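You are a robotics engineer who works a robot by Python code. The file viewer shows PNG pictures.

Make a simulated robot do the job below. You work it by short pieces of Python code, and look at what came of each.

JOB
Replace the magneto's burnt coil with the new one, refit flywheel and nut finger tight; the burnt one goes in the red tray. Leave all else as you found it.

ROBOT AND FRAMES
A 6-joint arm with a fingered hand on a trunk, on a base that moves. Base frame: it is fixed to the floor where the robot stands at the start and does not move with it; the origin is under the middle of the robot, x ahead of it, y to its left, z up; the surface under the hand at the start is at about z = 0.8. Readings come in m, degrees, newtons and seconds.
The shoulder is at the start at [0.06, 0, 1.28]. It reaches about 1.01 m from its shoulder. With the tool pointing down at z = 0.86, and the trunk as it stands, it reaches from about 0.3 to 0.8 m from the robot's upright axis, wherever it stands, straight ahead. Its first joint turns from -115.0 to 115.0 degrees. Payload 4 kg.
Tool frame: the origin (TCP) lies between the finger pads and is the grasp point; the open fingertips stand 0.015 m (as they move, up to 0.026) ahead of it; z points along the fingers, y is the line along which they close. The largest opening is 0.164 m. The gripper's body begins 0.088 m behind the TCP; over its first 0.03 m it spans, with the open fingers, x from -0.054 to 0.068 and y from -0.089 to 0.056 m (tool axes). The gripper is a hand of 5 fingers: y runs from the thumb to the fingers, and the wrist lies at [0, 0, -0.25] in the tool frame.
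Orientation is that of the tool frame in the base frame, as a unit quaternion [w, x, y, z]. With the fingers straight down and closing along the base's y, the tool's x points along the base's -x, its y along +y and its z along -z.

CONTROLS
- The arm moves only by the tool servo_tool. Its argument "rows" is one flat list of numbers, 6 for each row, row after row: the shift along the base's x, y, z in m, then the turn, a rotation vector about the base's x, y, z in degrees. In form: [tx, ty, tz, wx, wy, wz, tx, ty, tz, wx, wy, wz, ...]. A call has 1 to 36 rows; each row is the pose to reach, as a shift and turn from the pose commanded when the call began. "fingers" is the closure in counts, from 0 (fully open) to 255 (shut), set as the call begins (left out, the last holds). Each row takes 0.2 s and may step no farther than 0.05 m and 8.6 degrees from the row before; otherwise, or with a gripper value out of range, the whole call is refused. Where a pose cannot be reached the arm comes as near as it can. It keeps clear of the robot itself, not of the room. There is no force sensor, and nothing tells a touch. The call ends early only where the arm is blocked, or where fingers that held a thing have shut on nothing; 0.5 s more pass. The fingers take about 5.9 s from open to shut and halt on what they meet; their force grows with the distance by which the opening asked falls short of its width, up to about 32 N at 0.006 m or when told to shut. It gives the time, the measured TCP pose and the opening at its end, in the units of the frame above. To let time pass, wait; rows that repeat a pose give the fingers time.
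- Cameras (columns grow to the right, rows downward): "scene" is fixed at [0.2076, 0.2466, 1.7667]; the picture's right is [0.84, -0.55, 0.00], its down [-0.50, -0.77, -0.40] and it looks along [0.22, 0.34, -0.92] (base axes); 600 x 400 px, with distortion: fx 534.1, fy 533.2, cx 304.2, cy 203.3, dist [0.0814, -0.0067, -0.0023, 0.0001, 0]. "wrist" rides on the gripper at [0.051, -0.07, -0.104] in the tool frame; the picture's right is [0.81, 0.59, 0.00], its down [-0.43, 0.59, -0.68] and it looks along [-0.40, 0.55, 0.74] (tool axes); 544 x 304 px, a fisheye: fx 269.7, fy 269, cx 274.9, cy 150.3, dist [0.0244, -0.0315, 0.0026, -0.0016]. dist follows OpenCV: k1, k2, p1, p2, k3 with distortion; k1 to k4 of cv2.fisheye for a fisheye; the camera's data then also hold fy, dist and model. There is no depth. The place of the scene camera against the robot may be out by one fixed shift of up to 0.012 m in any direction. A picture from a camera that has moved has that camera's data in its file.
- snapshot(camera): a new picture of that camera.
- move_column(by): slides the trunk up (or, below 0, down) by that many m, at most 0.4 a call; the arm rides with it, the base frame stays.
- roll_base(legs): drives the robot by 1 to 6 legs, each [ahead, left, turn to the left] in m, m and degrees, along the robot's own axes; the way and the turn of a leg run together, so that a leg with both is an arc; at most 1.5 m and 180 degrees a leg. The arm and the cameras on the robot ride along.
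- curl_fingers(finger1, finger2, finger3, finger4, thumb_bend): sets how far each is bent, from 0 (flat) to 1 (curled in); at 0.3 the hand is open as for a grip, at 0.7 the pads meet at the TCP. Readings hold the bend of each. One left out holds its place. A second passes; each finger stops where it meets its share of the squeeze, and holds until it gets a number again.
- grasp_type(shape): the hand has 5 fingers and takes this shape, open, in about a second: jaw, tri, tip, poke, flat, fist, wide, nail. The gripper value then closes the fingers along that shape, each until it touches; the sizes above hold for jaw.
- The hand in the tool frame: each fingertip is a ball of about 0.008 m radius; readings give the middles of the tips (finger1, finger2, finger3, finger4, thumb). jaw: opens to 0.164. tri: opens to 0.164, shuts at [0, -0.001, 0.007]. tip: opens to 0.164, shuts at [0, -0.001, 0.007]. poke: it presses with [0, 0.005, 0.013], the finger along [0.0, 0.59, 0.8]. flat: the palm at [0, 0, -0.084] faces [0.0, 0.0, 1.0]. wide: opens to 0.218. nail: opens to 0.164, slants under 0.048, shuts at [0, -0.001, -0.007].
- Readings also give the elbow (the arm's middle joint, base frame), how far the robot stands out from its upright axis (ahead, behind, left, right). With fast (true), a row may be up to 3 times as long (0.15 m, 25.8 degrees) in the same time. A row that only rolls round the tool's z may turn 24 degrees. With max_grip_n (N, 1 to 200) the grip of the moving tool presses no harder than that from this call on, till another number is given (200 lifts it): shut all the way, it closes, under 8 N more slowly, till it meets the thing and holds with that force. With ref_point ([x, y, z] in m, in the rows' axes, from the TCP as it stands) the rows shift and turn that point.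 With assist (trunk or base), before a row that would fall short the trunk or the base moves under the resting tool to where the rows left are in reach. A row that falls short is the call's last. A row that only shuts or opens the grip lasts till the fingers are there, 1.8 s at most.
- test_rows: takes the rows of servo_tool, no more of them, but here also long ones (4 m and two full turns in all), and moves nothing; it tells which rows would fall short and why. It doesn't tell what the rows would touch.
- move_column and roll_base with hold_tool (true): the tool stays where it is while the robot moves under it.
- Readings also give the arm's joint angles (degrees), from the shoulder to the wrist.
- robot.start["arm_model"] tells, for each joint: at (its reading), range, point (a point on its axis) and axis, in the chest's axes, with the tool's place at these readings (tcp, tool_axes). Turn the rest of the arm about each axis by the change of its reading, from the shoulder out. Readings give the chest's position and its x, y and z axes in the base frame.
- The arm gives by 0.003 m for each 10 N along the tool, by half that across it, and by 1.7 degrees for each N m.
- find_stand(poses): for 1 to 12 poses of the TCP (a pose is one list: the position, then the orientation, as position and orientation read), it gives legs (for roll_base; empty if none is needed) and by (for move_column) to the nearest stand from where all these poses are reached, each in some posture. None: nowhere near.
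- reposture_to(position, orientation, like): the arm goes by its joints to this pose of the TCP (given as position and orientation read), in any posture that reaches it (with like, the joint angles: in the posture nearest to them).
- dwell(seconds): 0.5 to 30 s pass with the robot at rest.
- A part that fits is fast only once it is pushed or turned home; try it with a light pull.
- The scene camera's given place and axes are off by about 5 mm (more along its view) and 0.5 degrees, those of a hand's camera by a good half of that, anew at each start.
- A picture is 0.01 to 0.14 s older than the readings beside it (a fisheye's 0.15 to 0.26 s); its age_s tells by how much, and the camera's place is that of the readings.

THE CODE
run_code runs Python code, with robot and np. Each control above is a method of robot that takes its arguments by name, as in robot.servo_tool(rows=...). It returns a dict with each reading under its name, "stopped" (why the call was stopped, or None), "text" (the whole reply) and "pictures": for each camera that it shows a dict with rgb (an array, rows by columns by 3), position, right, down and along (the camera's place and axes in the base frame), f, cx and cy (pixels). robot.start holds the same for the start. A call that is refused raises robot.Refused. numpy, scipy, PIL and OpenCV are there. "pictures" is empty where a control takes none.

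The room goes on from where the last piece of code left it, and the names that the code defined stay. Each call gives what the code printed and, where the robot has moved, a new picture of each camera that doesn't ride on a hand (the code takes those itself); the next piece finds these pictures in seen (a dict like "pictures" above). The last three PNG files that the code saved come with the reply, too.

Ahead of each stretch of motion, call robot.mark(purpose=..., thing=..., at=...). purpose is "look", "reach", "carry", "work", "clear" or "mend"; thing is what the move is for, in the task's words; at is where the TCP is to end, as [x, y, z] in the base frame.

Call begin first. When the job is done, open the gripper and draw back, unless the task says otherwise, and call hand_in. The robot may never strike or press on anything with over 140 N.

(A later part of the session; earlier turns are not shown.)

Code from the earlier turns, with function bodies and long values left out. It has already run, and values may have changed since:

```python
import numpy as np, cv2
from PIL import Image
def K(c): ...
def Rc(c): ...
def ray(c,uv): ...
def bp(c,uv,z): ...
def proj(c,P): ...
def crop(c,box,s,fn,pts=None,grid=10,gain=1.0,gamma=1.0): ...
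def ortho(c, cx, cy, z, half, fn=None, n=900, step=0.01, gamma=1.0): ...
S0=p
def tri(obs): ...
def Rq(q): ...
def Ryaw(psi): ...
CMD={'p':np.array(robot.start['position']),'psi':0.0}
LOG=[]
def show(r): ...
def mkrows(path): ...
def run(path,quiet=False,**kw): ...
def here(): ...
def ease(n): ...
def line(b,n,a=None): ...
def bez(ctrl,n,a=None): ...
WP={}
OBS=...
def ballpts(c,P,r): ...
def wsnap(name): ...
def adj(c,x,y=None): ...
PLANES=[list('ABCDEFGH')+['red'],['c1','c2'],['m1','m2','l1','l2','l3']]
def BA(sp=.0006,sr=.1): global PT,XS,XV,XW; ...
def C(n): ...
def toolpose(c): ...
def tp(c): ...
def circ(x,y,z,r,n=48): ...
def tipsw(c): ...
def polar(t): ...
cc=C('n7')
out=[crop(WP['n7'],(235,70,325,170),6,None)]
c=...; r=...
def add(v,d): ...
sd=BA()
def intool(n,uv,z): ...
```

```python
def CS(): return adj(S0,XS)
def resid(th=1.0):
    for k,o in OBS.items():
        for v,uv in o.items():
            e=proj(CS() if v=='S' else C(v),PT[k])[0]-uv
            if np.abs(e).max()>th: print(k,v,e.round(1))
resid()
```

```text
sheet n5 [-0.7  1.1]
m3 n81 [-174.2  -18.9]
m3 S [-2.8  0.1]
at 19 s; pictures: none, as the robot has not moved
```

```python
OBS['m2']['n81']=OBS['m3'].pop('n81')
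for o in OBS.values(): o.pop('n5',None)
OBS.pop('m4');PLANES[2].remove('m4')
sd=BA(sr=.15);resid()
for k in PT: print(k,PT[k],sd[k])
for v in XV: print(v,XV[v][:3],np.degrees(XV[v][3:]))
for n,uv in(('n3',(278.5,139.7)),('n6',(277.3,137.7)),('n7',(282,133.2)),('n81',(282,133.4))): print(n,intool(n,uv,PT['stud'][2]))
```

```text
cost 31.408158243538534 106 XW [-0.001  -0.0021 -0.0017] [ 0.0734 -0.1322  0.0642] sd [0.0006 0.0016 0.0017] XS [ 0.0023  0.0064 -0.0049] [-0.0826 -0.3058 -0.1602]
A [0.3427 0.5851 0.8597] [0.0006 0.0006 0.0025]
B [0.3929 0.5997 0.8597] [0.0005 0.0005 0.0025]
C [0.4091 0.591  0.8597] [0.0005 0.0005 0.0025]
D [0.4234 0.541  0.8598] [0.0005 0.0005 0.0025]
E [0.4143 0.5248 0.8597] [0.0006 0.0007 0.0025]
F [0.3645 0.5101 0.8597] [0.0005 0.0006 0.0025]
G [0.348  0.5187 0.8597] [0.0006 0.0006 0.0025]
H [0.3334 0.5688 0.8596] [0.0006 0.0005 0.0025]
stud [0.3786 0.5548 0.8923] [0.0005 0.0005 0.0024]
red [0.3292 0.5402 0.8597] [0.0006 0.0005 0.0025]
c1 [0.4636 0.509  0.8171] [0.0005 0.0007 0.0026]
c2 [0.3316 0.4703 0.817 ] [0.0007 0.0008 0.0026]
sheet [0.6019 0.3653 0.8036] [0.001  0.0012 0.0026]
m1 [0.5984 0.2765 0.8099] [0.001  0.0014 0.0025]
m2 [0.1743 0.7753 0.8099] [0.0013 0.0015 0.0025]
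l1 [0.2598 0.5569 0.8101] [0.0008 0.0006 0.0025]
l2 [0.2967 0.4324 0.8102] [0.0007 0.0007 0.0025]
l3 [0.2803 0.4263 0.8102] [0.0008 0.0008 0.0025]
bolt [0.5572 0.1823 0.8085] [0.001  0.0014 0.0026]
sh2 [0.4835 0.7683 0.8037] [0.0012 0.0015 0.0026]
l4 [0.2429 0.5521 0.81  ] [0.0009 0.0007 0.0025]
m3 [0.4313 0.8509 0.8101] [0.0014 0.0021 0.0025]
n1 [ 0.0001  0.0003 -0.0005] [0.1183 0.0507 0.0376]
n2 [-0.     -0.0003  0.0006] [-0.062  -0.0647  0.3927]
n3 [-0.0003 -0.0003 -0.0007] [0.0251 0.061  0.0807]
n6 [-0.0006  0.0002  0.0003] [-0.0568 -0.0189  0.0154]
n7 [ 0.0003 -0.0001  0.0001] [-0.0425  0.0433 -0.3181]
n81 [ 0.0005  0.0002 -0.    ] [ 0.019  -0.099  -0.2936]
w0 [-0.      0.0001  0.0002] [ 0.1308 -0.0313  0.0104]
n3 (array([0.3785, 0.5547, 0.8923]), array([-0.0013,  0.002 ,  0.0042]))
n6 (array([0.3791, 0.5549, 0.8923]), array([-0.0004, -0.0004,  0.0029]))
n7 (array([0.3775, 0.5547, 0.8923]), array([ 0.0032, -0.0013,  0.0031]))
n81 (array([0.3782, 0.5556, 0.8923]), array([ 0.0032, -0.0014,  0.0029]))
at 19 s; pictures: none, as the robot has not moved
```

```python
AX=np.array([0.3786,0.5548]);BIAS=np.array([0.0005,0.001])
def about(psi,z,e=(0,0),ax=None):
    ax=AX if ax is None else ax
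    return np.r_[ax-BIAS-Ryaw(psi).apply([e[0],e[1],0])[:2],z,psi]
E=np.array([0.003,-0.001])
path=[about(64+(139-64)*s,0.895+0.0005*s,E*min(1,.6+s)) for s in ease(5)]
r=run(path,fast=True);polar(r['fingertips'])
c=wsnap('n9');tp(c)
Image.fromarray(np.hstack([crop(WP[n],(235,70,325,170),6,None) for n in('n7','n81','n9')])).save('a.png')
crop(c,(0,0,544,304),3,'c.png',pts=proj(C('n9'),list(PT.values())),grid=20)
```

```text
t 20.9 pos [0.3736, 0.5564, 0.8955] cmd [0.3752 0.555  0.8955] 139.0 yaw,tilt [139.04  -0.04   0.11] w 0.0183 stop None
  j [-60.5, 61.3, 0.0, 75.2, 0.1, 43.2, -168.7] bend [0.68, 0.69, 0.7, 0.69, 0.65]
  tips [[0.0181, 0.0075, 0.005], [-0.0001, 0.0149, 0.0038], [-0.0102, 0.0069, 0.0042], [-0.0103, -0.0068, 0.0052], [0.0003, -0.0158, 0.0059]]
r [0.0196 0.0149 0.0123 0.0123 0.0158] dang [41. 36. 20. 15.  1.] z [0.005  0.0038 0.0042 0.0052 0.0059]
camTCP [0.3751 0.5571 0.897 ] ypr [139.26  -0.27   0.09] read [0.3736 0.5564 0.8955] cmd [  0.3752   0.555    0.8955 139.    ]
at 21 s; pictures: scene, a.png, c.png
```

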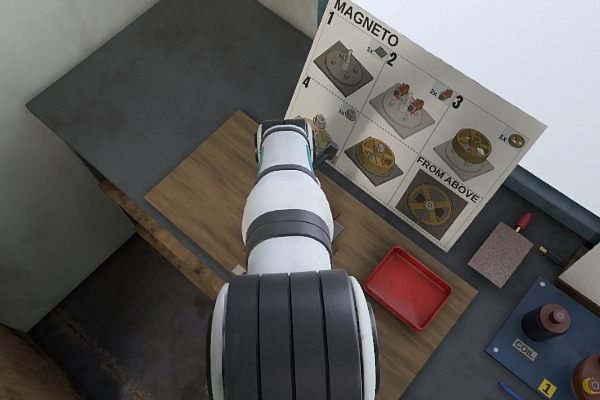

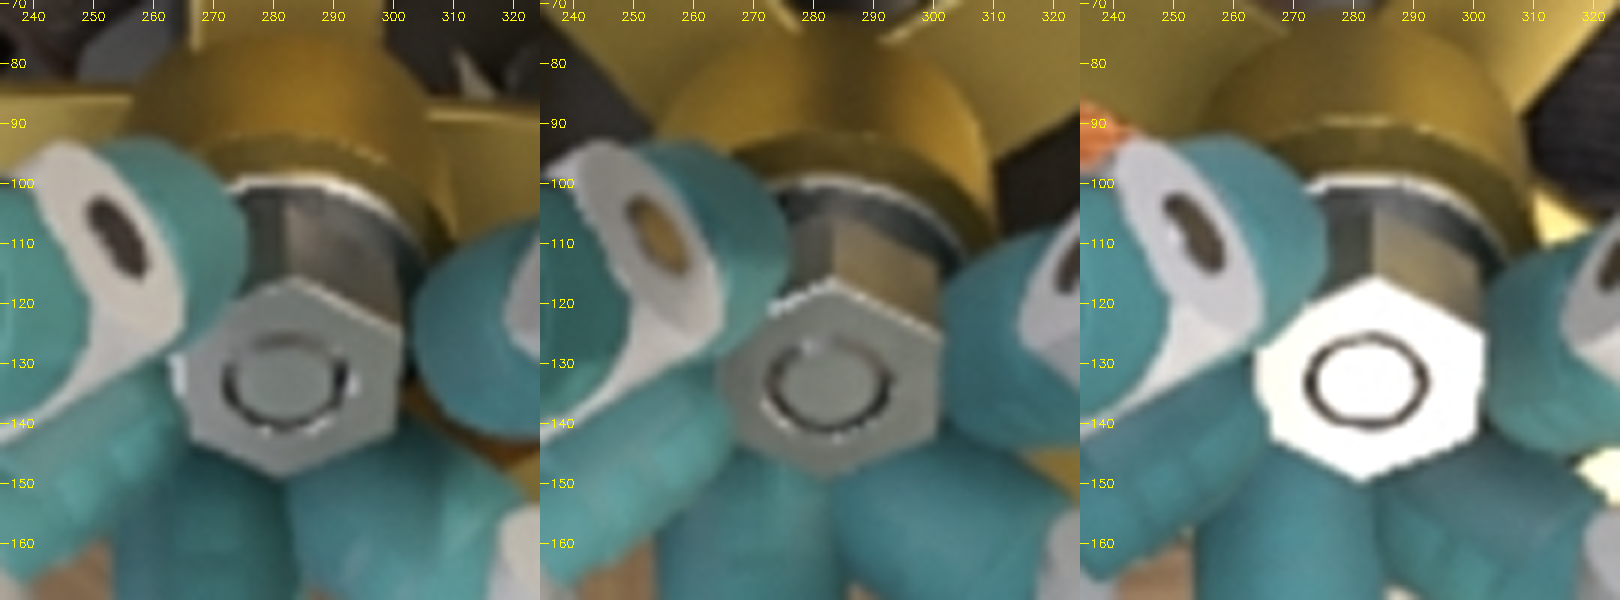

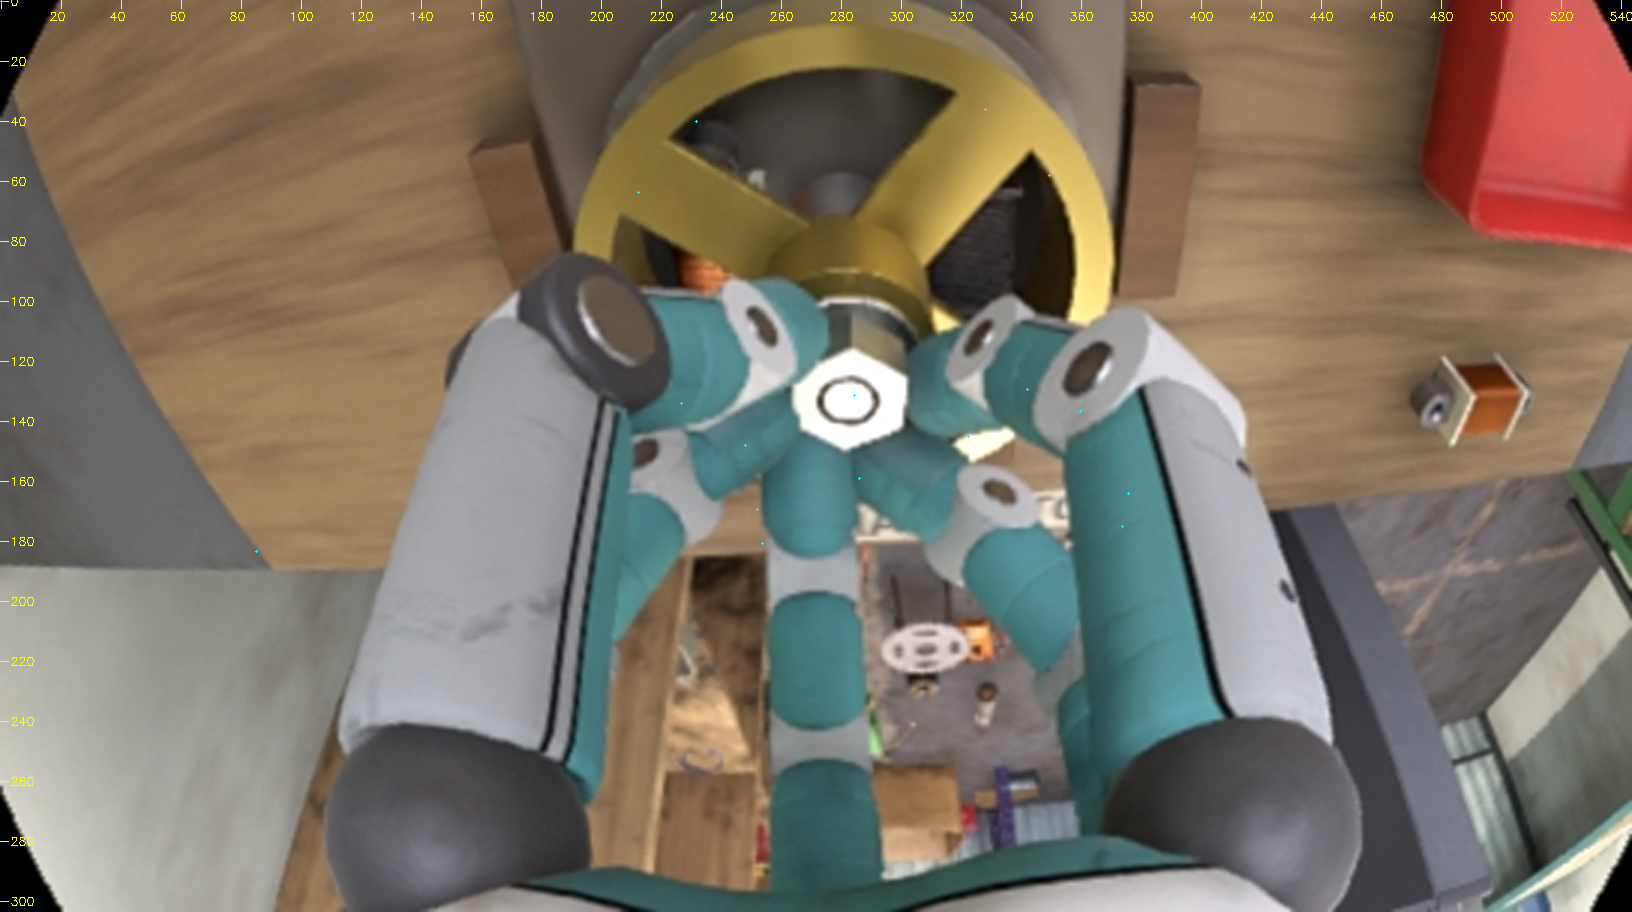

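```python
robot.mark(purpose='work',thing='nut',at=[0.378,0.554,0.8965])
q=about(139,0.8965)
r=run([here(),here(),q,q],fingers=200,quiet=True);polar(r['fingertips'])
c=wsnap('n10')
r=run(line(about(-199,0.8965),18)+[about(-199,0.8965)])
c=wsnap('n11');tp(c)
Image.fromarray(np.hstack([crop(WP[n],(235,70,325,170),6,None) for n in('n3','n10','n11')])).save('a.png')
crop(c,(0,0,544,304),3,'c.png',pts=proj(C('n11'),list(PT.values())),grid=20)
```

```text
r [0.0262 0.0249 0.0254 0.027  0.0268] dang [-0.  1.  0.  2. -0.] z [0.0059 0.0064 0.0059 0.0062 0.0058]
t 26.9 pos [0.377, 0.5546, 0.8969] cmd [0.3781 0.5538 0.8965] -199.0 yaw,tilt [161.11   0.34   0.06] w 0.0374 stop None
  j [-60.0, 61.5, 0.0, 74.6, 0.5, 43.9, 168.6] bend [0.61, 0.62, 0.62, 0.61, 0.61]
  tips [[0.0249, -0.0082, 0.0059], [0.0142, 0.0204, 0.0064], [-0.015, 0.0205, 0.0059], [-0.0254, -0.0093, 0.0062], [-0.0002, -0.0268, 0.0058]]
camTCP [0.3784 0.5541 0.8971] ypr [161.19   0.17  -0.08] read [0.377  0.5546 0.8969] cmd [   0.3781    0.5538    0.8965 -199.    ]
at 27 s; pictures: scene, a.png, c.png
```

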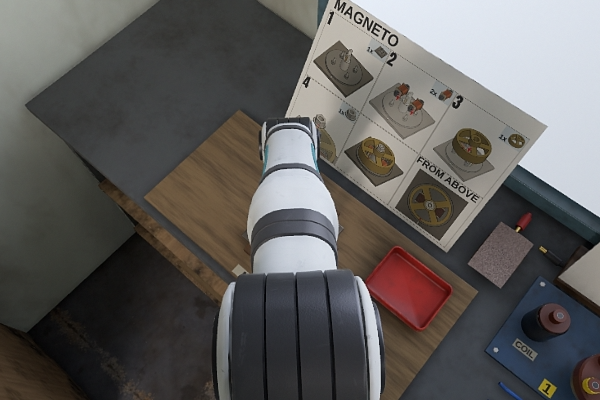

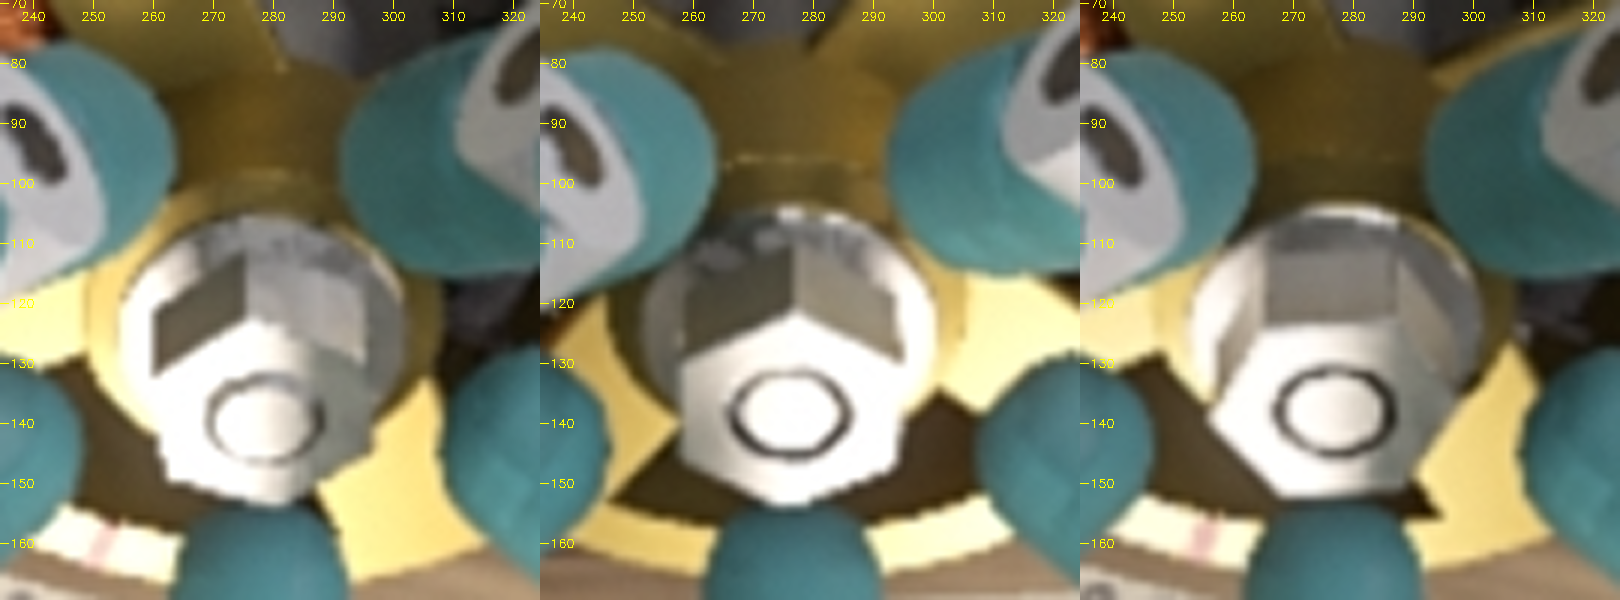

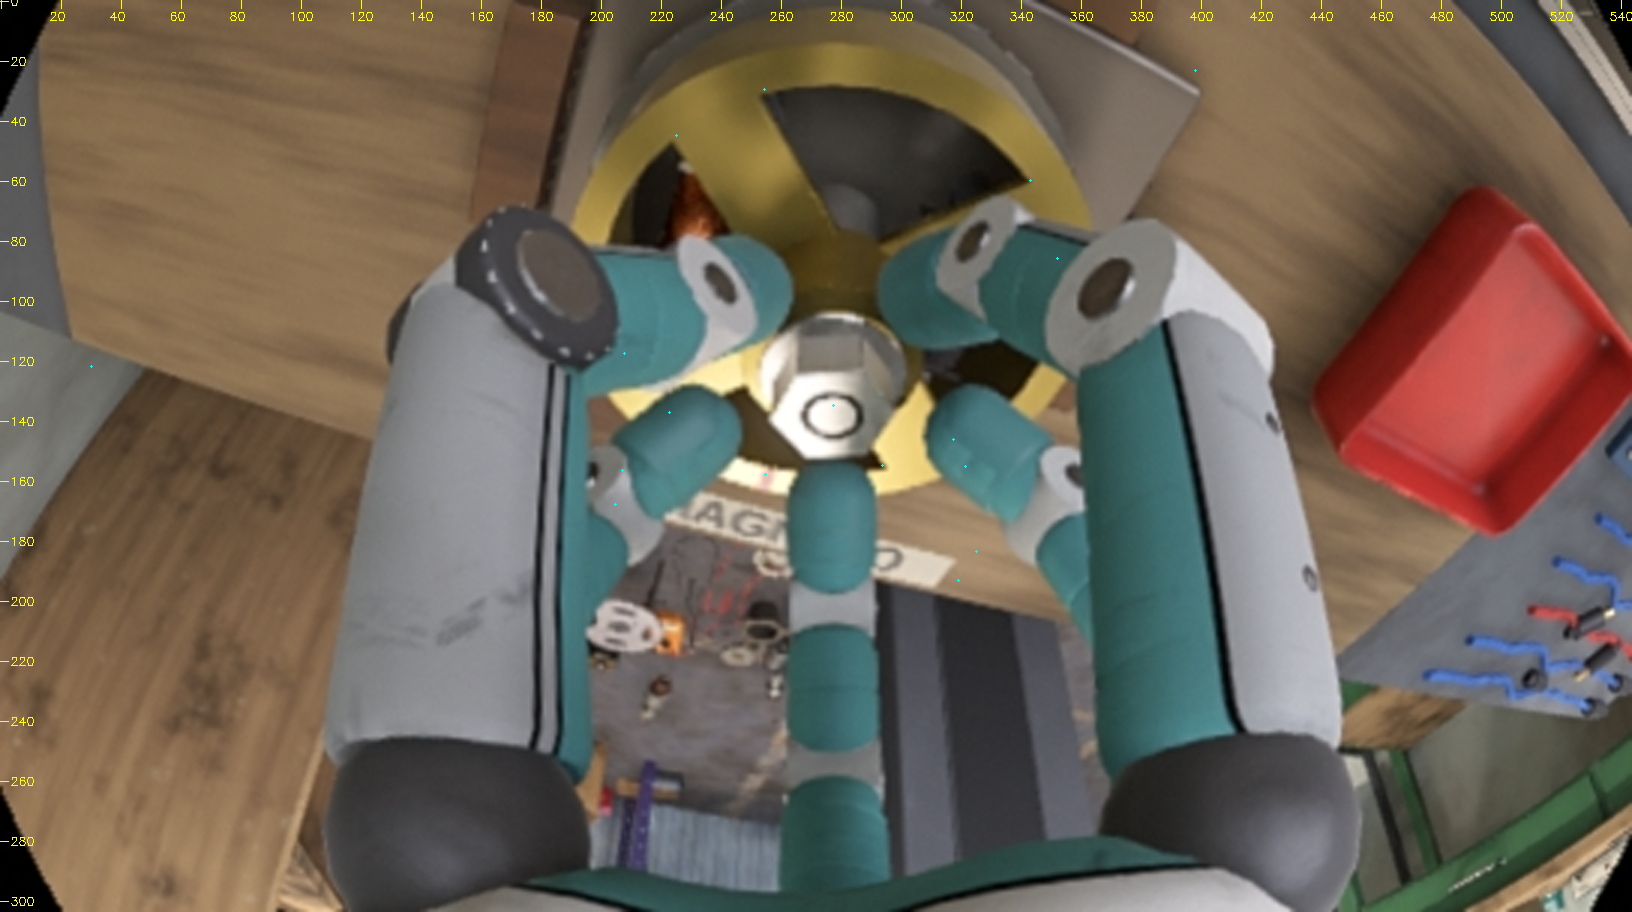

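```python
robot.mark(purpose='work',thing='nut',at=[0.378,0.554,0.9005])
r=run([here()],fingers=240,max_grip_n=9,quiet=True);polar(r['fingertips'])
path=[about(-199+338*s,0.8965+0.004*s,E*0.8*min(1,s*5)) for s in ease(20)]
r=run(path,fast=True);polar(r['fingertips'])
c=wsnap('n12');tp(c)
Image.fromarray(np.hstack([crop(WP[n],(235,60,325,170),6,None) for n in('n9','n11','n12')])).save('a.png')
crop(c,(0,0,544,304),3,'c.png',pts=proj(C('n12'),list(PT.values())),grid=20)
```

```text
r [0.0154 0.0164 0.016  0.0165 0.0153] dang [-1.  1.  2.  1.  0.] z [0.0066 0.0057 0.0062 0.005  0.0047]
t 32.4 pos [0.3769, 0.5546, 0.8991] cmd [0.3758 0.5548 0.9005] 139.0 yaw,tilt [139.25   0.08  -0.21] w 0.0212 stop None
  j [-60.2, 60.9, 0.0, 75.4, 0.1, 43.6, -169.1] bend [0.67, 0.67, 0.67, 0.67, 0.65]
  tips [[0.0147, -0.0057, 0.0057], [0.0091, 0.0127, 0.0061], [-0.0092, 0.0131, 0.0053], [-0.0156, -0.0054, 0.005], [0.0001, -0.0153, 0.0047]]
r [0.0158 0.0156 0.016  0.0165 0.0153] dang [-3.  0. -1.  1.  0.] z [0.0057 0.0061 0.0053 0.005  0.0047]
camTCP [0.3771 0.5527 0.8981] ypr [139.38  -0.16  -0.16] read [0.3769 0.5546 0.8991] cmd [  0.3758   0.5548   0.9005 139.    ]
at 32 s; pictures: scene, a.png, c.png
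```

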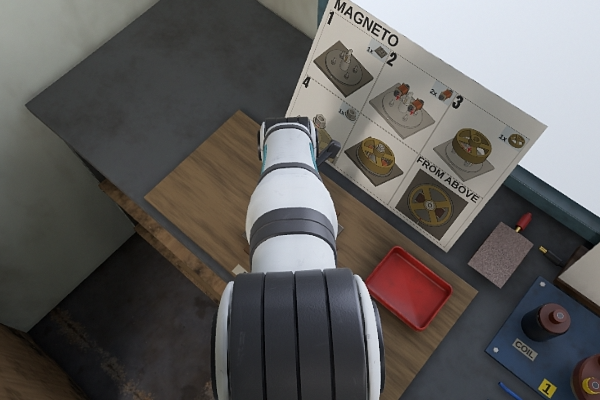

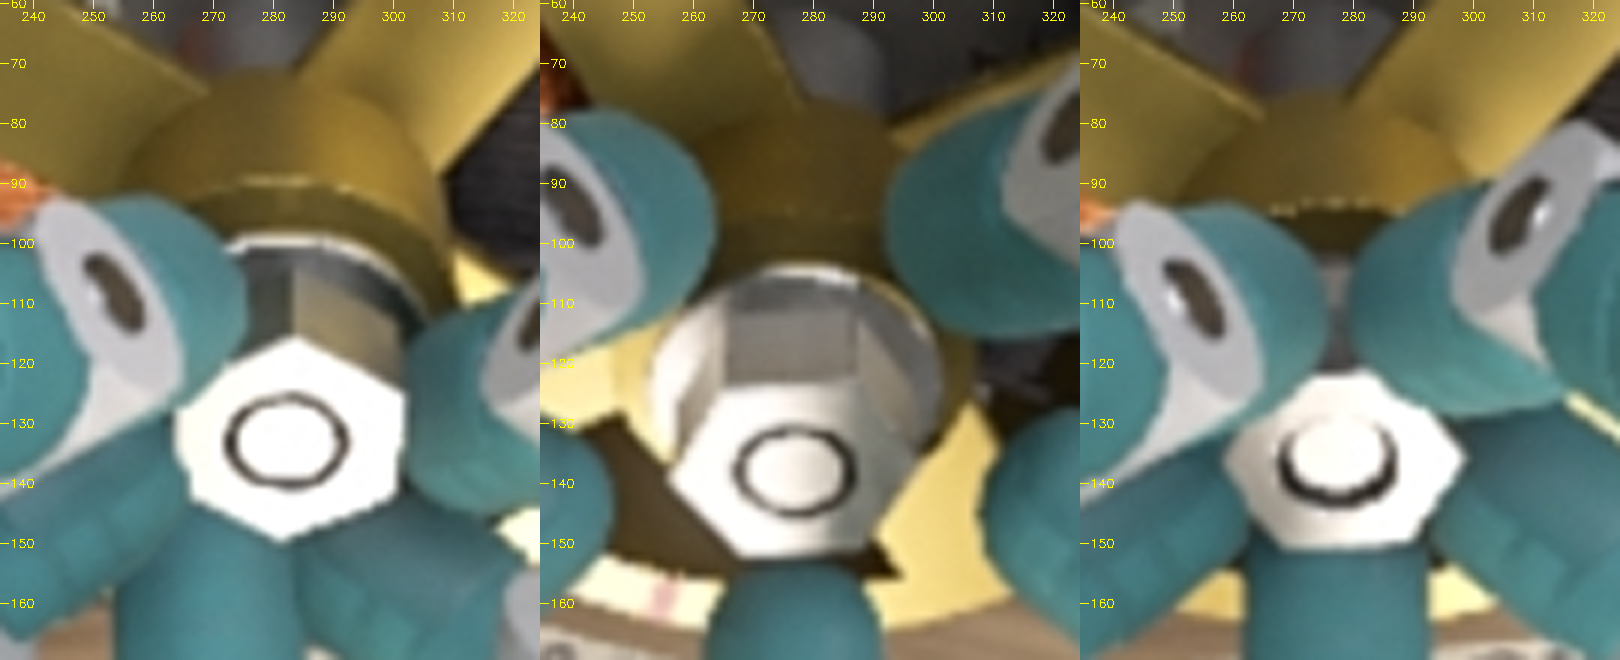

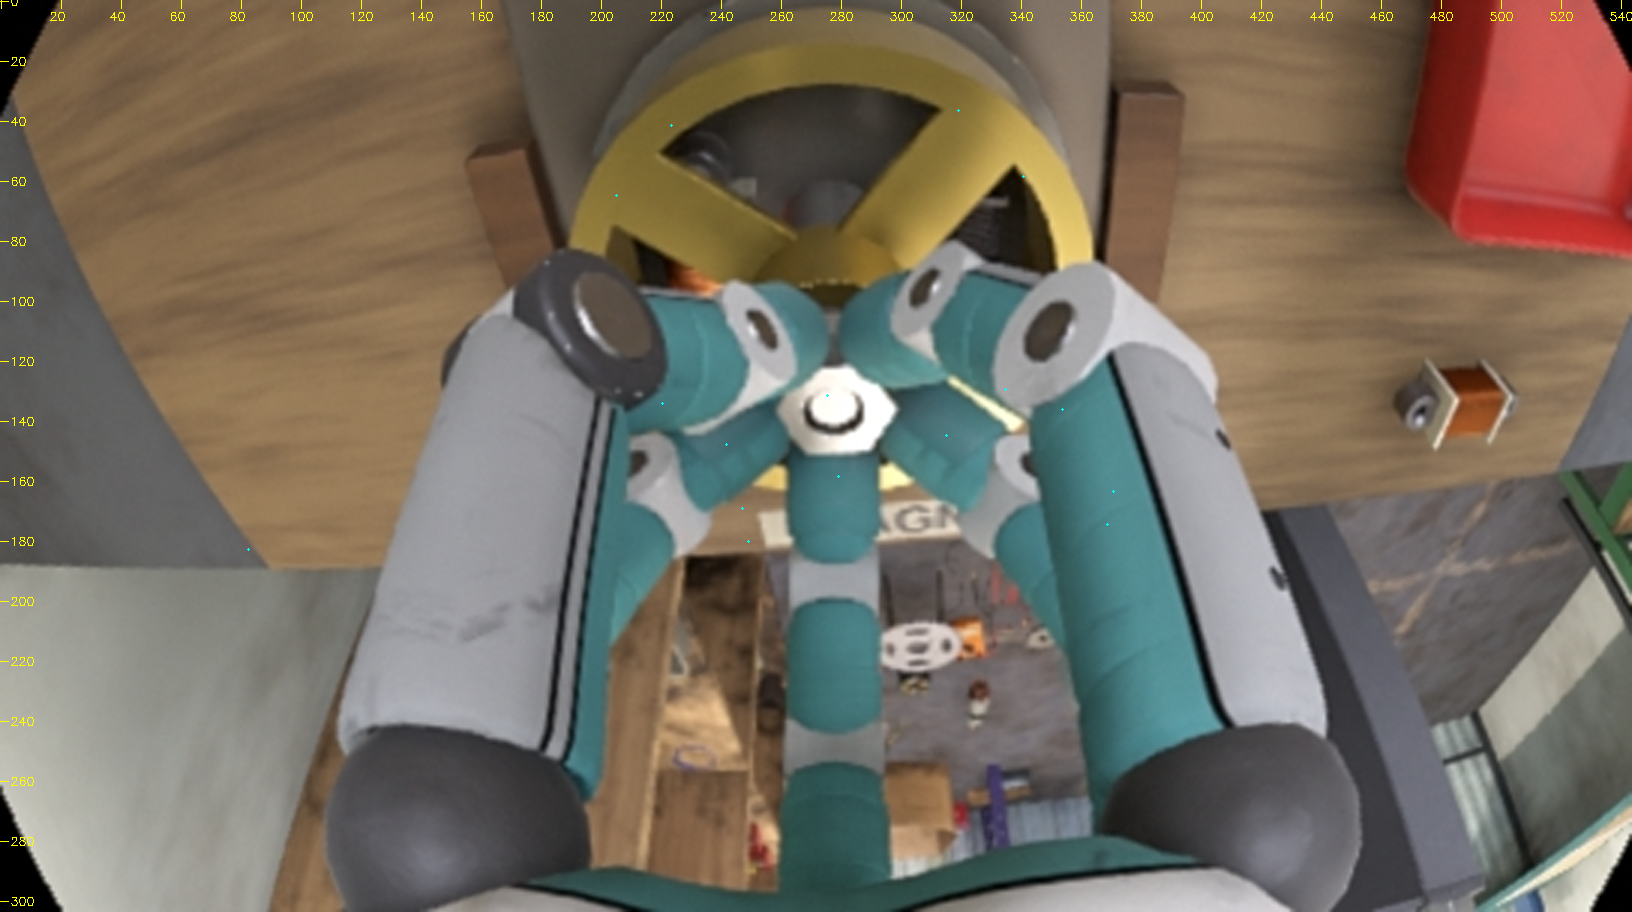

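```python
q=about(139,0.9025)
r=run([q,q,q]);polar(r['fingertips'])
c=wsnap('n13');tp(c)
Image.fromarray(np.hstack([crop(WP[n],(235,60,325,170),6,None) for n in('n10','n12','n13')])).save('a.png')
crop(c,(0,0,544,304),3,'c.png',pts=proj(C('n13'),list(PT.values())),grid=20)
```

```text
t 33.0 pos [0.377, 0.5545, 0.8993] cmd [0.3781 0.5538 0.9025] 139.0 yaw,tilt [139.25   0.19  -0.18] w 0.0212 stop None
  j [-60.1, 60.9, 0.0, 75.4, 0.2, 43.7, -169.3] bend [0.67, 0.67, 0.67, 0.67, 0.65]
  tips [[0.0147, -0.0057, 0.0057], [0.0091, 0.0127, 0.0061], [-0.0092, 0.0131, 0.0053], [-0.0156, -0.0054, 0.005], [0.0001, -0.0153, 0.0047]]
r [0.0158 0.0156 0.016  0.0165 0.0153] dang [-3.  0. -1.  1.  0.] z [0.0057 0.0061 0.0053 0.005  0.0047]
camTCP [0.3771 0.5527 0.8983] ypr [139.38  -0.08  -0.18] read [0.377  0.5545 0.8993] cmd [  0.3781   0.5538   0.9025 139.    ]
at 33 s; pictures: scene, a.png, c.png
```

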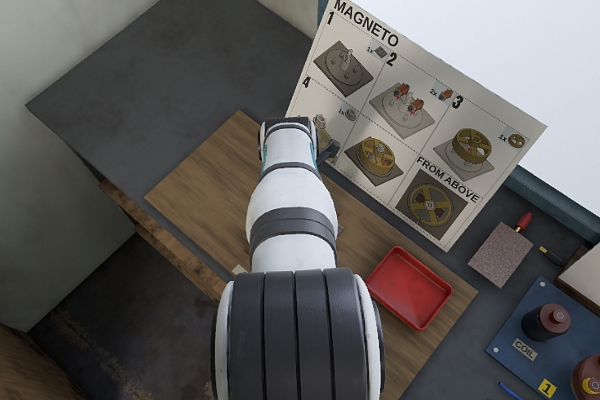

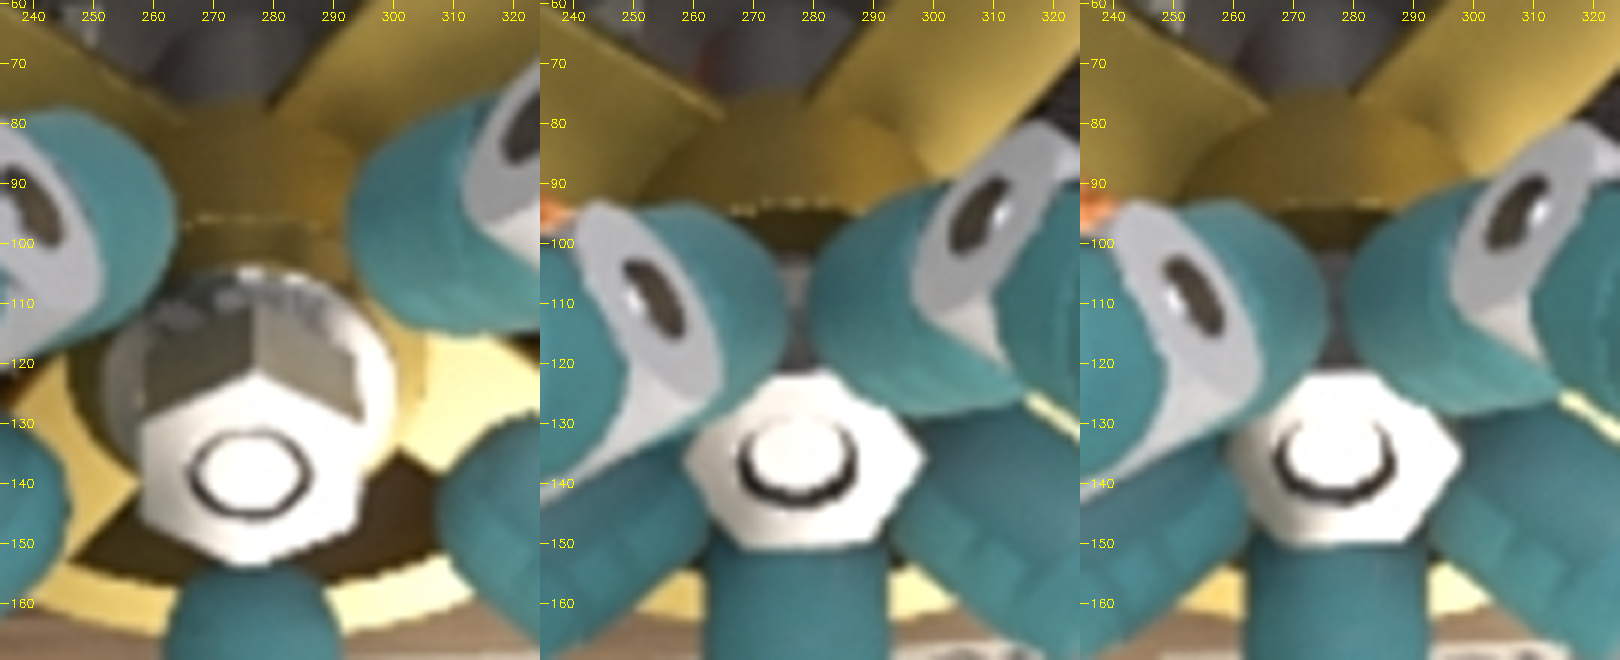

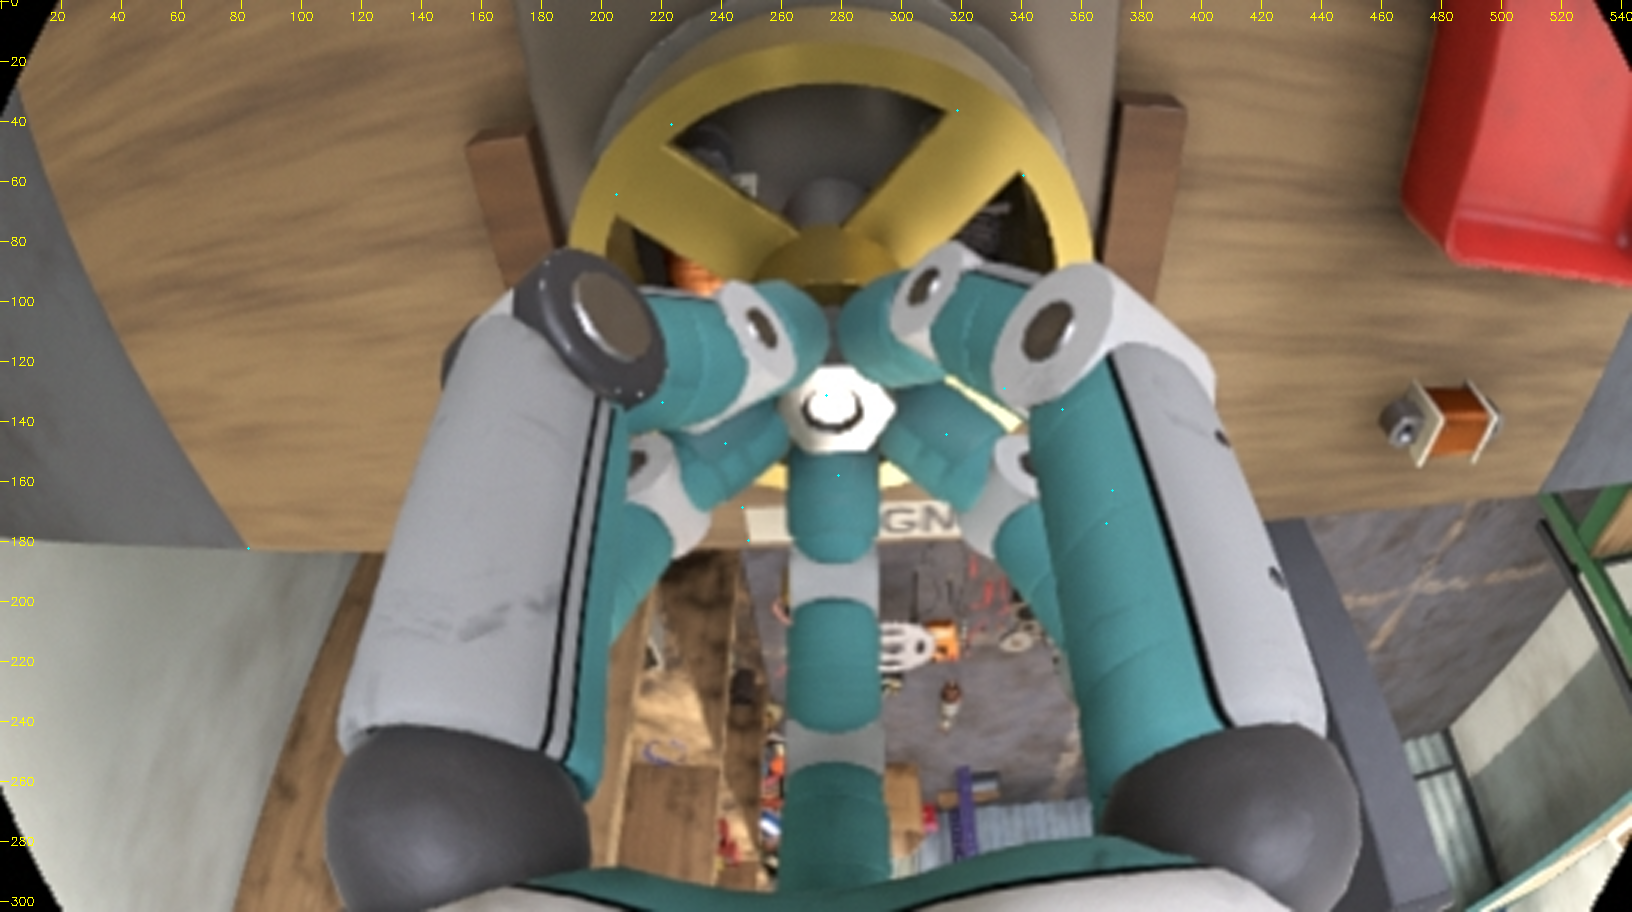

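```python
BIAS=np.array([0.0005,0.0008]);AX=np.array([0.3784,0.5545])
def unscrew(z,name):
    robot.mark(purpose='work',thing='nut',at=[0.378,0.554,z+.0045])
    q=about(139,z)
    run([about(139,z+.002),q],fingers=200,quiet=True)
    run(line(about(-199,z),18),quiet=True)
    r=run([here()],fingers=240,max_grip_n=9,quiet=True);polar(r['fingertips'])
    c=wsnap(name+'a');tp(c)
    path=[about(-199+338*s,z+0.0015*s+0.003*max(0,(s-.75)*4)) for s in ease(18)]
    r=run(path+[path[-1]],fast=True);polar(r['fingertips'])
    c=wsnap(name);tp(c)
    Image.fromarray(np.hstack([crop(WP[n],(235,60,325,170),6,None) for n in(name+'a',name)])).save('a.png')
unscrew(0.896,'n14')
```

```text
r [0.0144 0.0128 0.0151 0.0164 0.0166] dang [ 2.  1. -0. -0. -1.] z [0.0053 0.006  0.006  0.0058 0.007 ]
camTCP [0.3792 0.5543 0.8979] ypr [161.12  -0.05  -0.05] read [0.379  0.5535 0.898 ] cmd [   0.3779    0.5537    0.896  -199.    ]
t 43.5 pos [0.3782, 0.554, 0.8997] cmd [0.3779 0.5537 0.9005] 139.0 yaw,tilt [138.89  -0.03  -0.25] w 0.0185 stop None
  j [-60.2, 61.0, 0.0, 75.1, -0.1, 44.1, -168.8] bend [0.67, 0.68, 0.67, 0.66, 0.65]
  tips [[0.0138, -0.0047, 0.0061], [0.0074, 0.0104, 0.006], [-0.0088, 0.0123, 0.006], [-0.0156, -0.005, 0.0058], [-0.0003, -0.0172, 0.0058]]
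r [0.0146 0.0128 0.0151 0.0164 0.0172] dang [-1.  1. -0. -0. -1.] z [0.0061 0.006  0.006  0.0058 0.0058]
camTCP [0.3781 0.5537 0.8994] ypr [139.11  -0.1   -0.59] read [0.3782 0.554  0.8997] cmd [  0.3779   0.5537   0.9005 139.    ]
at 43 s; pictures: scene, a.png
```

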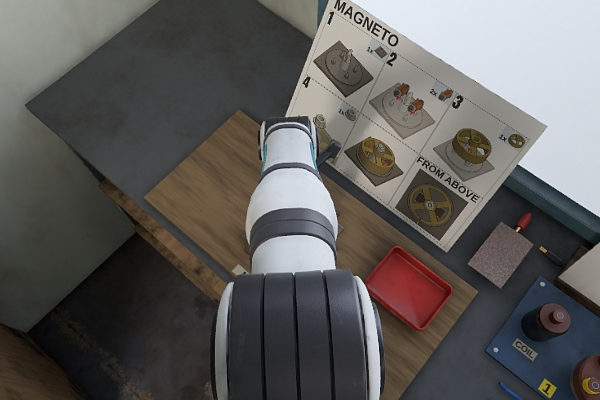

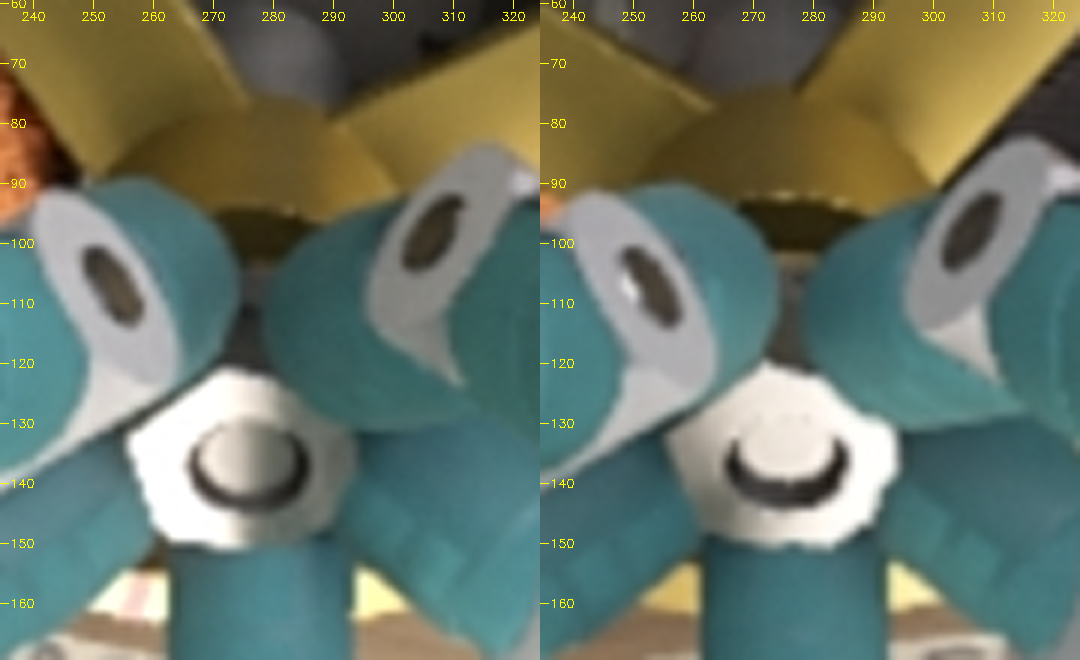

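```python
q=about(139,0.9035)
r=run([q,q]);polar(r['fingertips'])
c=wsnap('n15');tp(c)
Image.fromarray(np.hstack([crop(WP[n],(235,60,325,170),6,None) for n in('n14','n15')])).save('a.png')
```

```text
t 43.9 pos [0.3775, 0.5542, 0.8995] cmd [0.3779 0.5537 0.9035] 139.0 yaw,tilt [138.78   0.05  -0.47] w 0.0178 stop None
  j [-60.1, 60.8, 0.0, 75.3, -0.2, 44.0, -168.6] bend [0.67, 0.67, 0.67, 0.66, 0.65]
  tips [[0.0141, -0.0057, 0.0067], [0.0089, 0.011, 0.0059], [-0.0088, 0.0123, 0.006], [-0.0156, -0.005, 0.0058], [0.0005, -0.0166, 0.0076]]
r [0.0152 0.0141 0.0151 0.0164 0.0166] dang [-4. -3. -0. -0.  2.] z [0.0067 0.0059 0.006  0.0058 0.0076]
camTCP [0.3777 0.5545 0.8997] ypr [138.87  -0.06  -0.57] read [0.3775 0.5542 0.8995] cmd [  0.3779   0.5537   0.9035 139.    ]
at 44 s; pictures: scene, a.png
```

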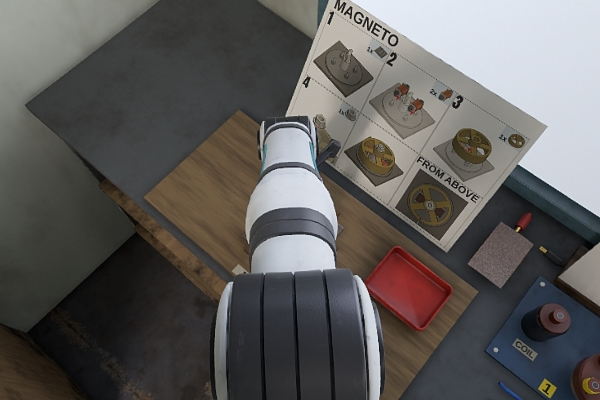

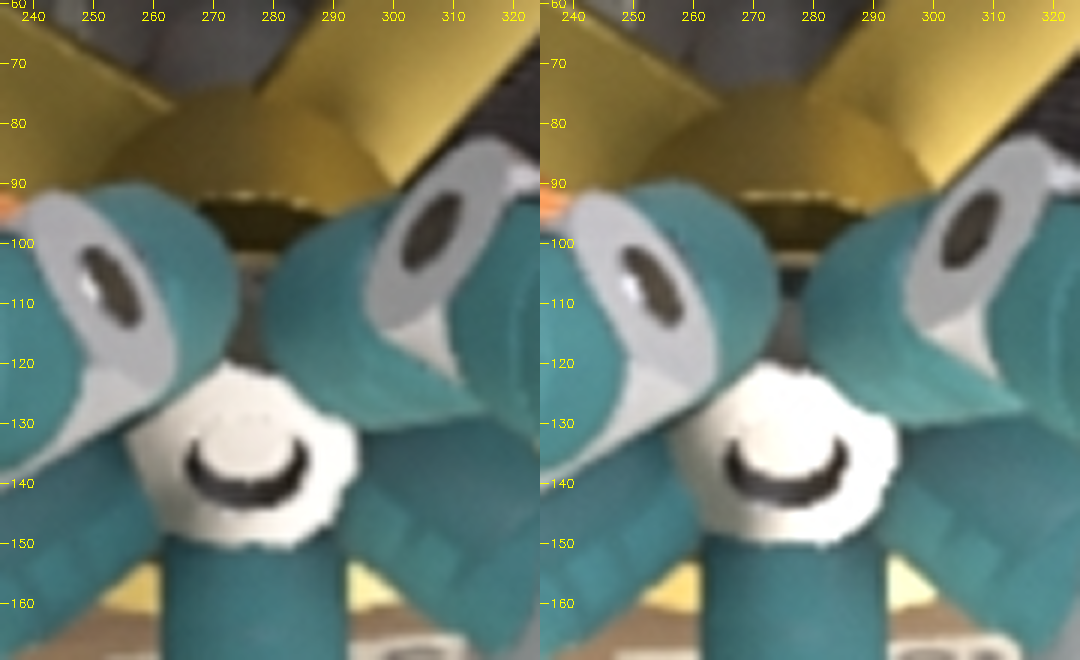

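```python
def unscrew(z,name):
    robot.mark(purpose='work',thing='nut',at=[0.378,0.554,z+.006])
    run([about(139,z+.001),about(139,z)],fingers=200,quiet=True)
    run(line(about(-199,z),18),quiet=True)
    r=run([here()],fingers=240,max_grip_n=9,quiet=True);polar(r['fingertips'])
    c=wsnap(name+'a');tp(c)
    path=[about(-199+338*s,z+0.0015*s+0.0045*max(0,(s-.8)*5)) for s in ease(18)]
    r=run(path+[path[-1]],fast=True);polar(r['fingertips'])
    c=wsnap(name);tp(c)
    Image.fromarray(np.hstack([crop(WP[n],(235,60,325,170),6,None) for n in(name+'a',name)])).save('a.png')
unscrew(0.8985,'n16')
```

```text
r [0.0167 0.016  0.0158 0.016  0.0168] dang [-1.  1. -2.  2.  0.] z [0.0064 0.0053 0.0067 0.0057 0.0064]
camTCP [0.3783 0.5537 0.9001] ypr [161.2   -0.2   -0.19] read [0.3778 0.5544 0.9   ] cmd [   0.3779    0.5537    0.8985 -199.    ]
t 54.5 pos [0.3776, 0.5545, 0.9012] cmd [0.3779 0.5537 0.9045] 139.0 yaw,tilt [139.04   0.25  -0.03] w 0.0173 stop None
  j [-60.1, 60.5, 0.0, 75.7, 0.2, 43.8, -169.2] bend [0.66, 0.67, 0.67, 0.66, 0.65]
  tips [[0.0153, -0.005, 0.0072], [0.0086, 0.0118, 0.0061], [-0.0089, 0.0131, 0.0067], [-0.015, -0.0056, 0.0057], [-0.0001, -0.0164, 0.0061]]
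r [0.0161 0.0146 0.0158 0.016  0.0164] dang [-0. -0. -2.  2. -0.] z [0.0072 0.0061 0.0067 0.0057 0.0061]
camTCP [0.3771 0.5541 0.9014] ypr [139.11  -0.01  -0.18] read [0.3776 0.5545 0.9012] cmd [  0.3779   0.5537   0.9045 139.    ]
at 55 s; pictures: scene, a.png
```

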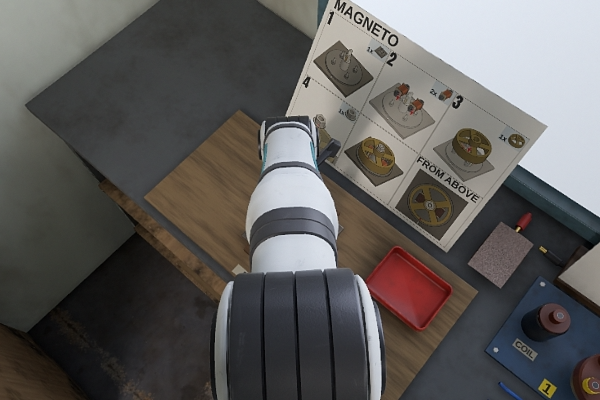

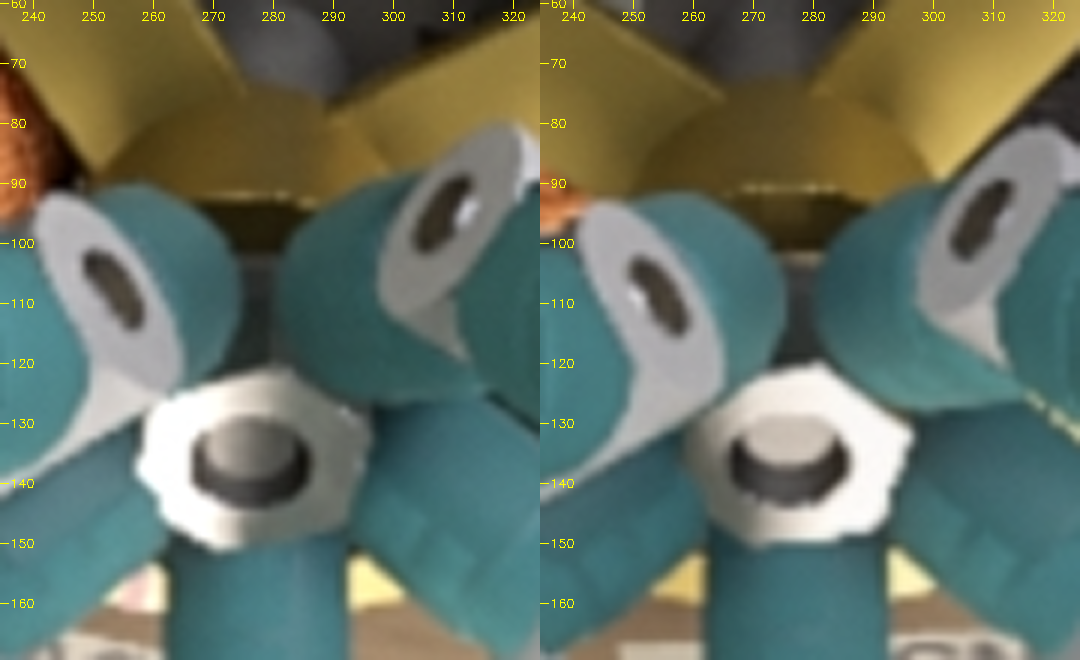

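```python
def zact(c): return (toolpose(c)[0][2]+c['tp'][2])/2
k=16;names=[]
for i in range(3):
    z=zact(WP['n%d'%k])-0.0008;k+=1
    unscrew(z,'n%d'%k);names.append('n%d'%k)
    lag=CMD['p'][2]-zact(WP['n%d'%k]);print('lag',lag)
    if lag<0.002 or LOG[-1]['stopped']: break
Image.fromarray(np.hstack([crop(WP[n],(235,60,325,170),6,None) for n in names])).save('a.png')
```

```text
r [0.016  0.0165 0.0158 0.0168 0.0155] dang [-1.  3. -1. -2. -2.] z [0.0052 0.0058 0.0059 0.0056 0.0056]
camTCP [0.3776 0.5541 0.8998] ypr [161.17  -0.35   0.04] read [0.3778 0.555  0.8998] cmd [   0.3779    0.5537    0.9005 -199.    ]
t 64.7 pos [0.3774, 0.5537, 0.9074] cmd [0.3779 0.5537 0.9065] 139.0 yaw,tilt [139.04   0.04  -0.11] w 0.0206 stop None
  j [-60.1, 60.2, 0.0, 75.4, 0.0, 44.3, -168.9] bend [0.67, 0.67, 0.67, 0.66, 0.65]
  tips [[0.0151, -0.0052, 0.0052], [0.0091, 0.0122, 0.0054], [-0.0097, 0.0135, 0.0048], [-0.0154, -0.0055, 0.0049], [0.0001, -0.017, 0.0058]]
r [0.016  0.0152 0.0166 0.0164 0.017 ] dang [-1. -1. -0.  2.  0.] z [0.0052 0.0054 0.0048 0.0049 0.0058]
camTCP [0.3787 0.553  0.9073] ypr [138.98  -0.15  -0.25] read [0.3774 0.5537 0.9074] cmd [  0.3779   0.5537   0.9065 139.    ]
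lag -0.0008096849683107976
at 65 s; pictures: scene, a.png
```

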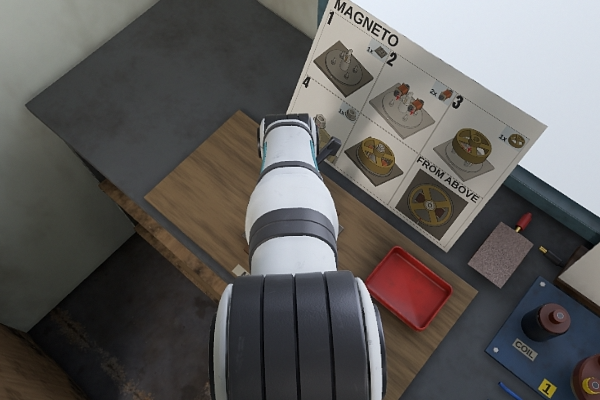

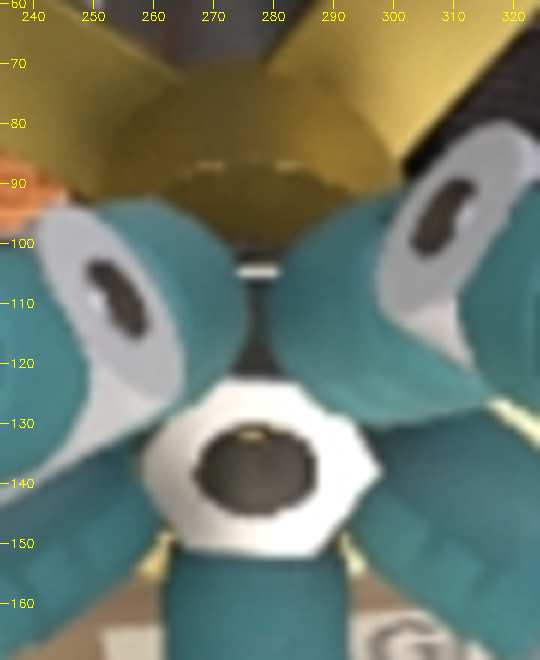

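```python
cc=C('n3');cdir=cc['position'][:2]-np.array([.3785,.5547]);cdir/=np.linalg.norm(cdir)
for nm,uv,rr in(('hubtop',(279,98.3),.016),('flange',(278.5,105.3),.013),('hexcentre',(278.7,138.3),0),('rimtop',(279,18),.055),('rimbot',(279,5.5),.055)):
    zs=np.linspace(.8,.91,1101);P=np.array([bp(cc,[uv],z) for z in zs]);d=np.abs((P[:,:2]-[.3785,.5547])@cdir-rr);print(nm,zs[d.argmin()])
NUT=np.array([0.355,0.42])
robot.mark(purpose='carry',thing='nut',at=[0.355,0.42,0.827])
h=here()
path=[h+[0,0,.004,0],h+[0,0,.011,0]]
path+=bez([h+[0,0,.045,0],(*NUT,0.95,110),(*NUT,0.90,100),(*NUT,0.836,100)],12,a=path[-1])
r=run(path+[path[-1]]);polar(r['fingertips'])
c=wsnap('p1');tp(c)
crop(c,(0,0,544,304),3,'c.png',pts=proj(C('p1'),list(PT.values())),grid=20)
```

```text
hubtop 0.877
flange 0.8793000000000001
hexcentre 0.8912
rimtop 0.8592000000000001
rimbot 0.8269000000000001
t 67.8 pos [0.3553, 0.4194, 0.838] cmd [0.355 0.42  0.836] 100.0 yaw,tilt [100.3    0.07  -0.09] w 0.0212 stop None
  j [-54.6, 56.1, 0.0, 100.5, 0.3, 23.3, -135.9] bend [0.67, 0.67, 0.67, 0.67, 0.65]
  tips [[0.0151, -0.0052, 0.0052], [0.009, 0.0135, 0.0043], [-0.0097, 0.0135, 0.0048], [-0.0154, -0.0055, 0.0049], [0.0001, -0.017, 0.0058]]
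r [0.016  0.0162 0.0166 0.0164 0.017 ] dang [-1.  2. -0.  2.  0.] z [0.0052 0.0043 0.0048 0.0049 0.0058]
camTCP [0.3573 0.4199 0.8368] ypr [100.37   0.    -0.15] read [0.3553 0.4194 0.838 ] cmd [  0.355   0.42    0.836 100.   ]
at 68 s; pictures: scene, c.png
```

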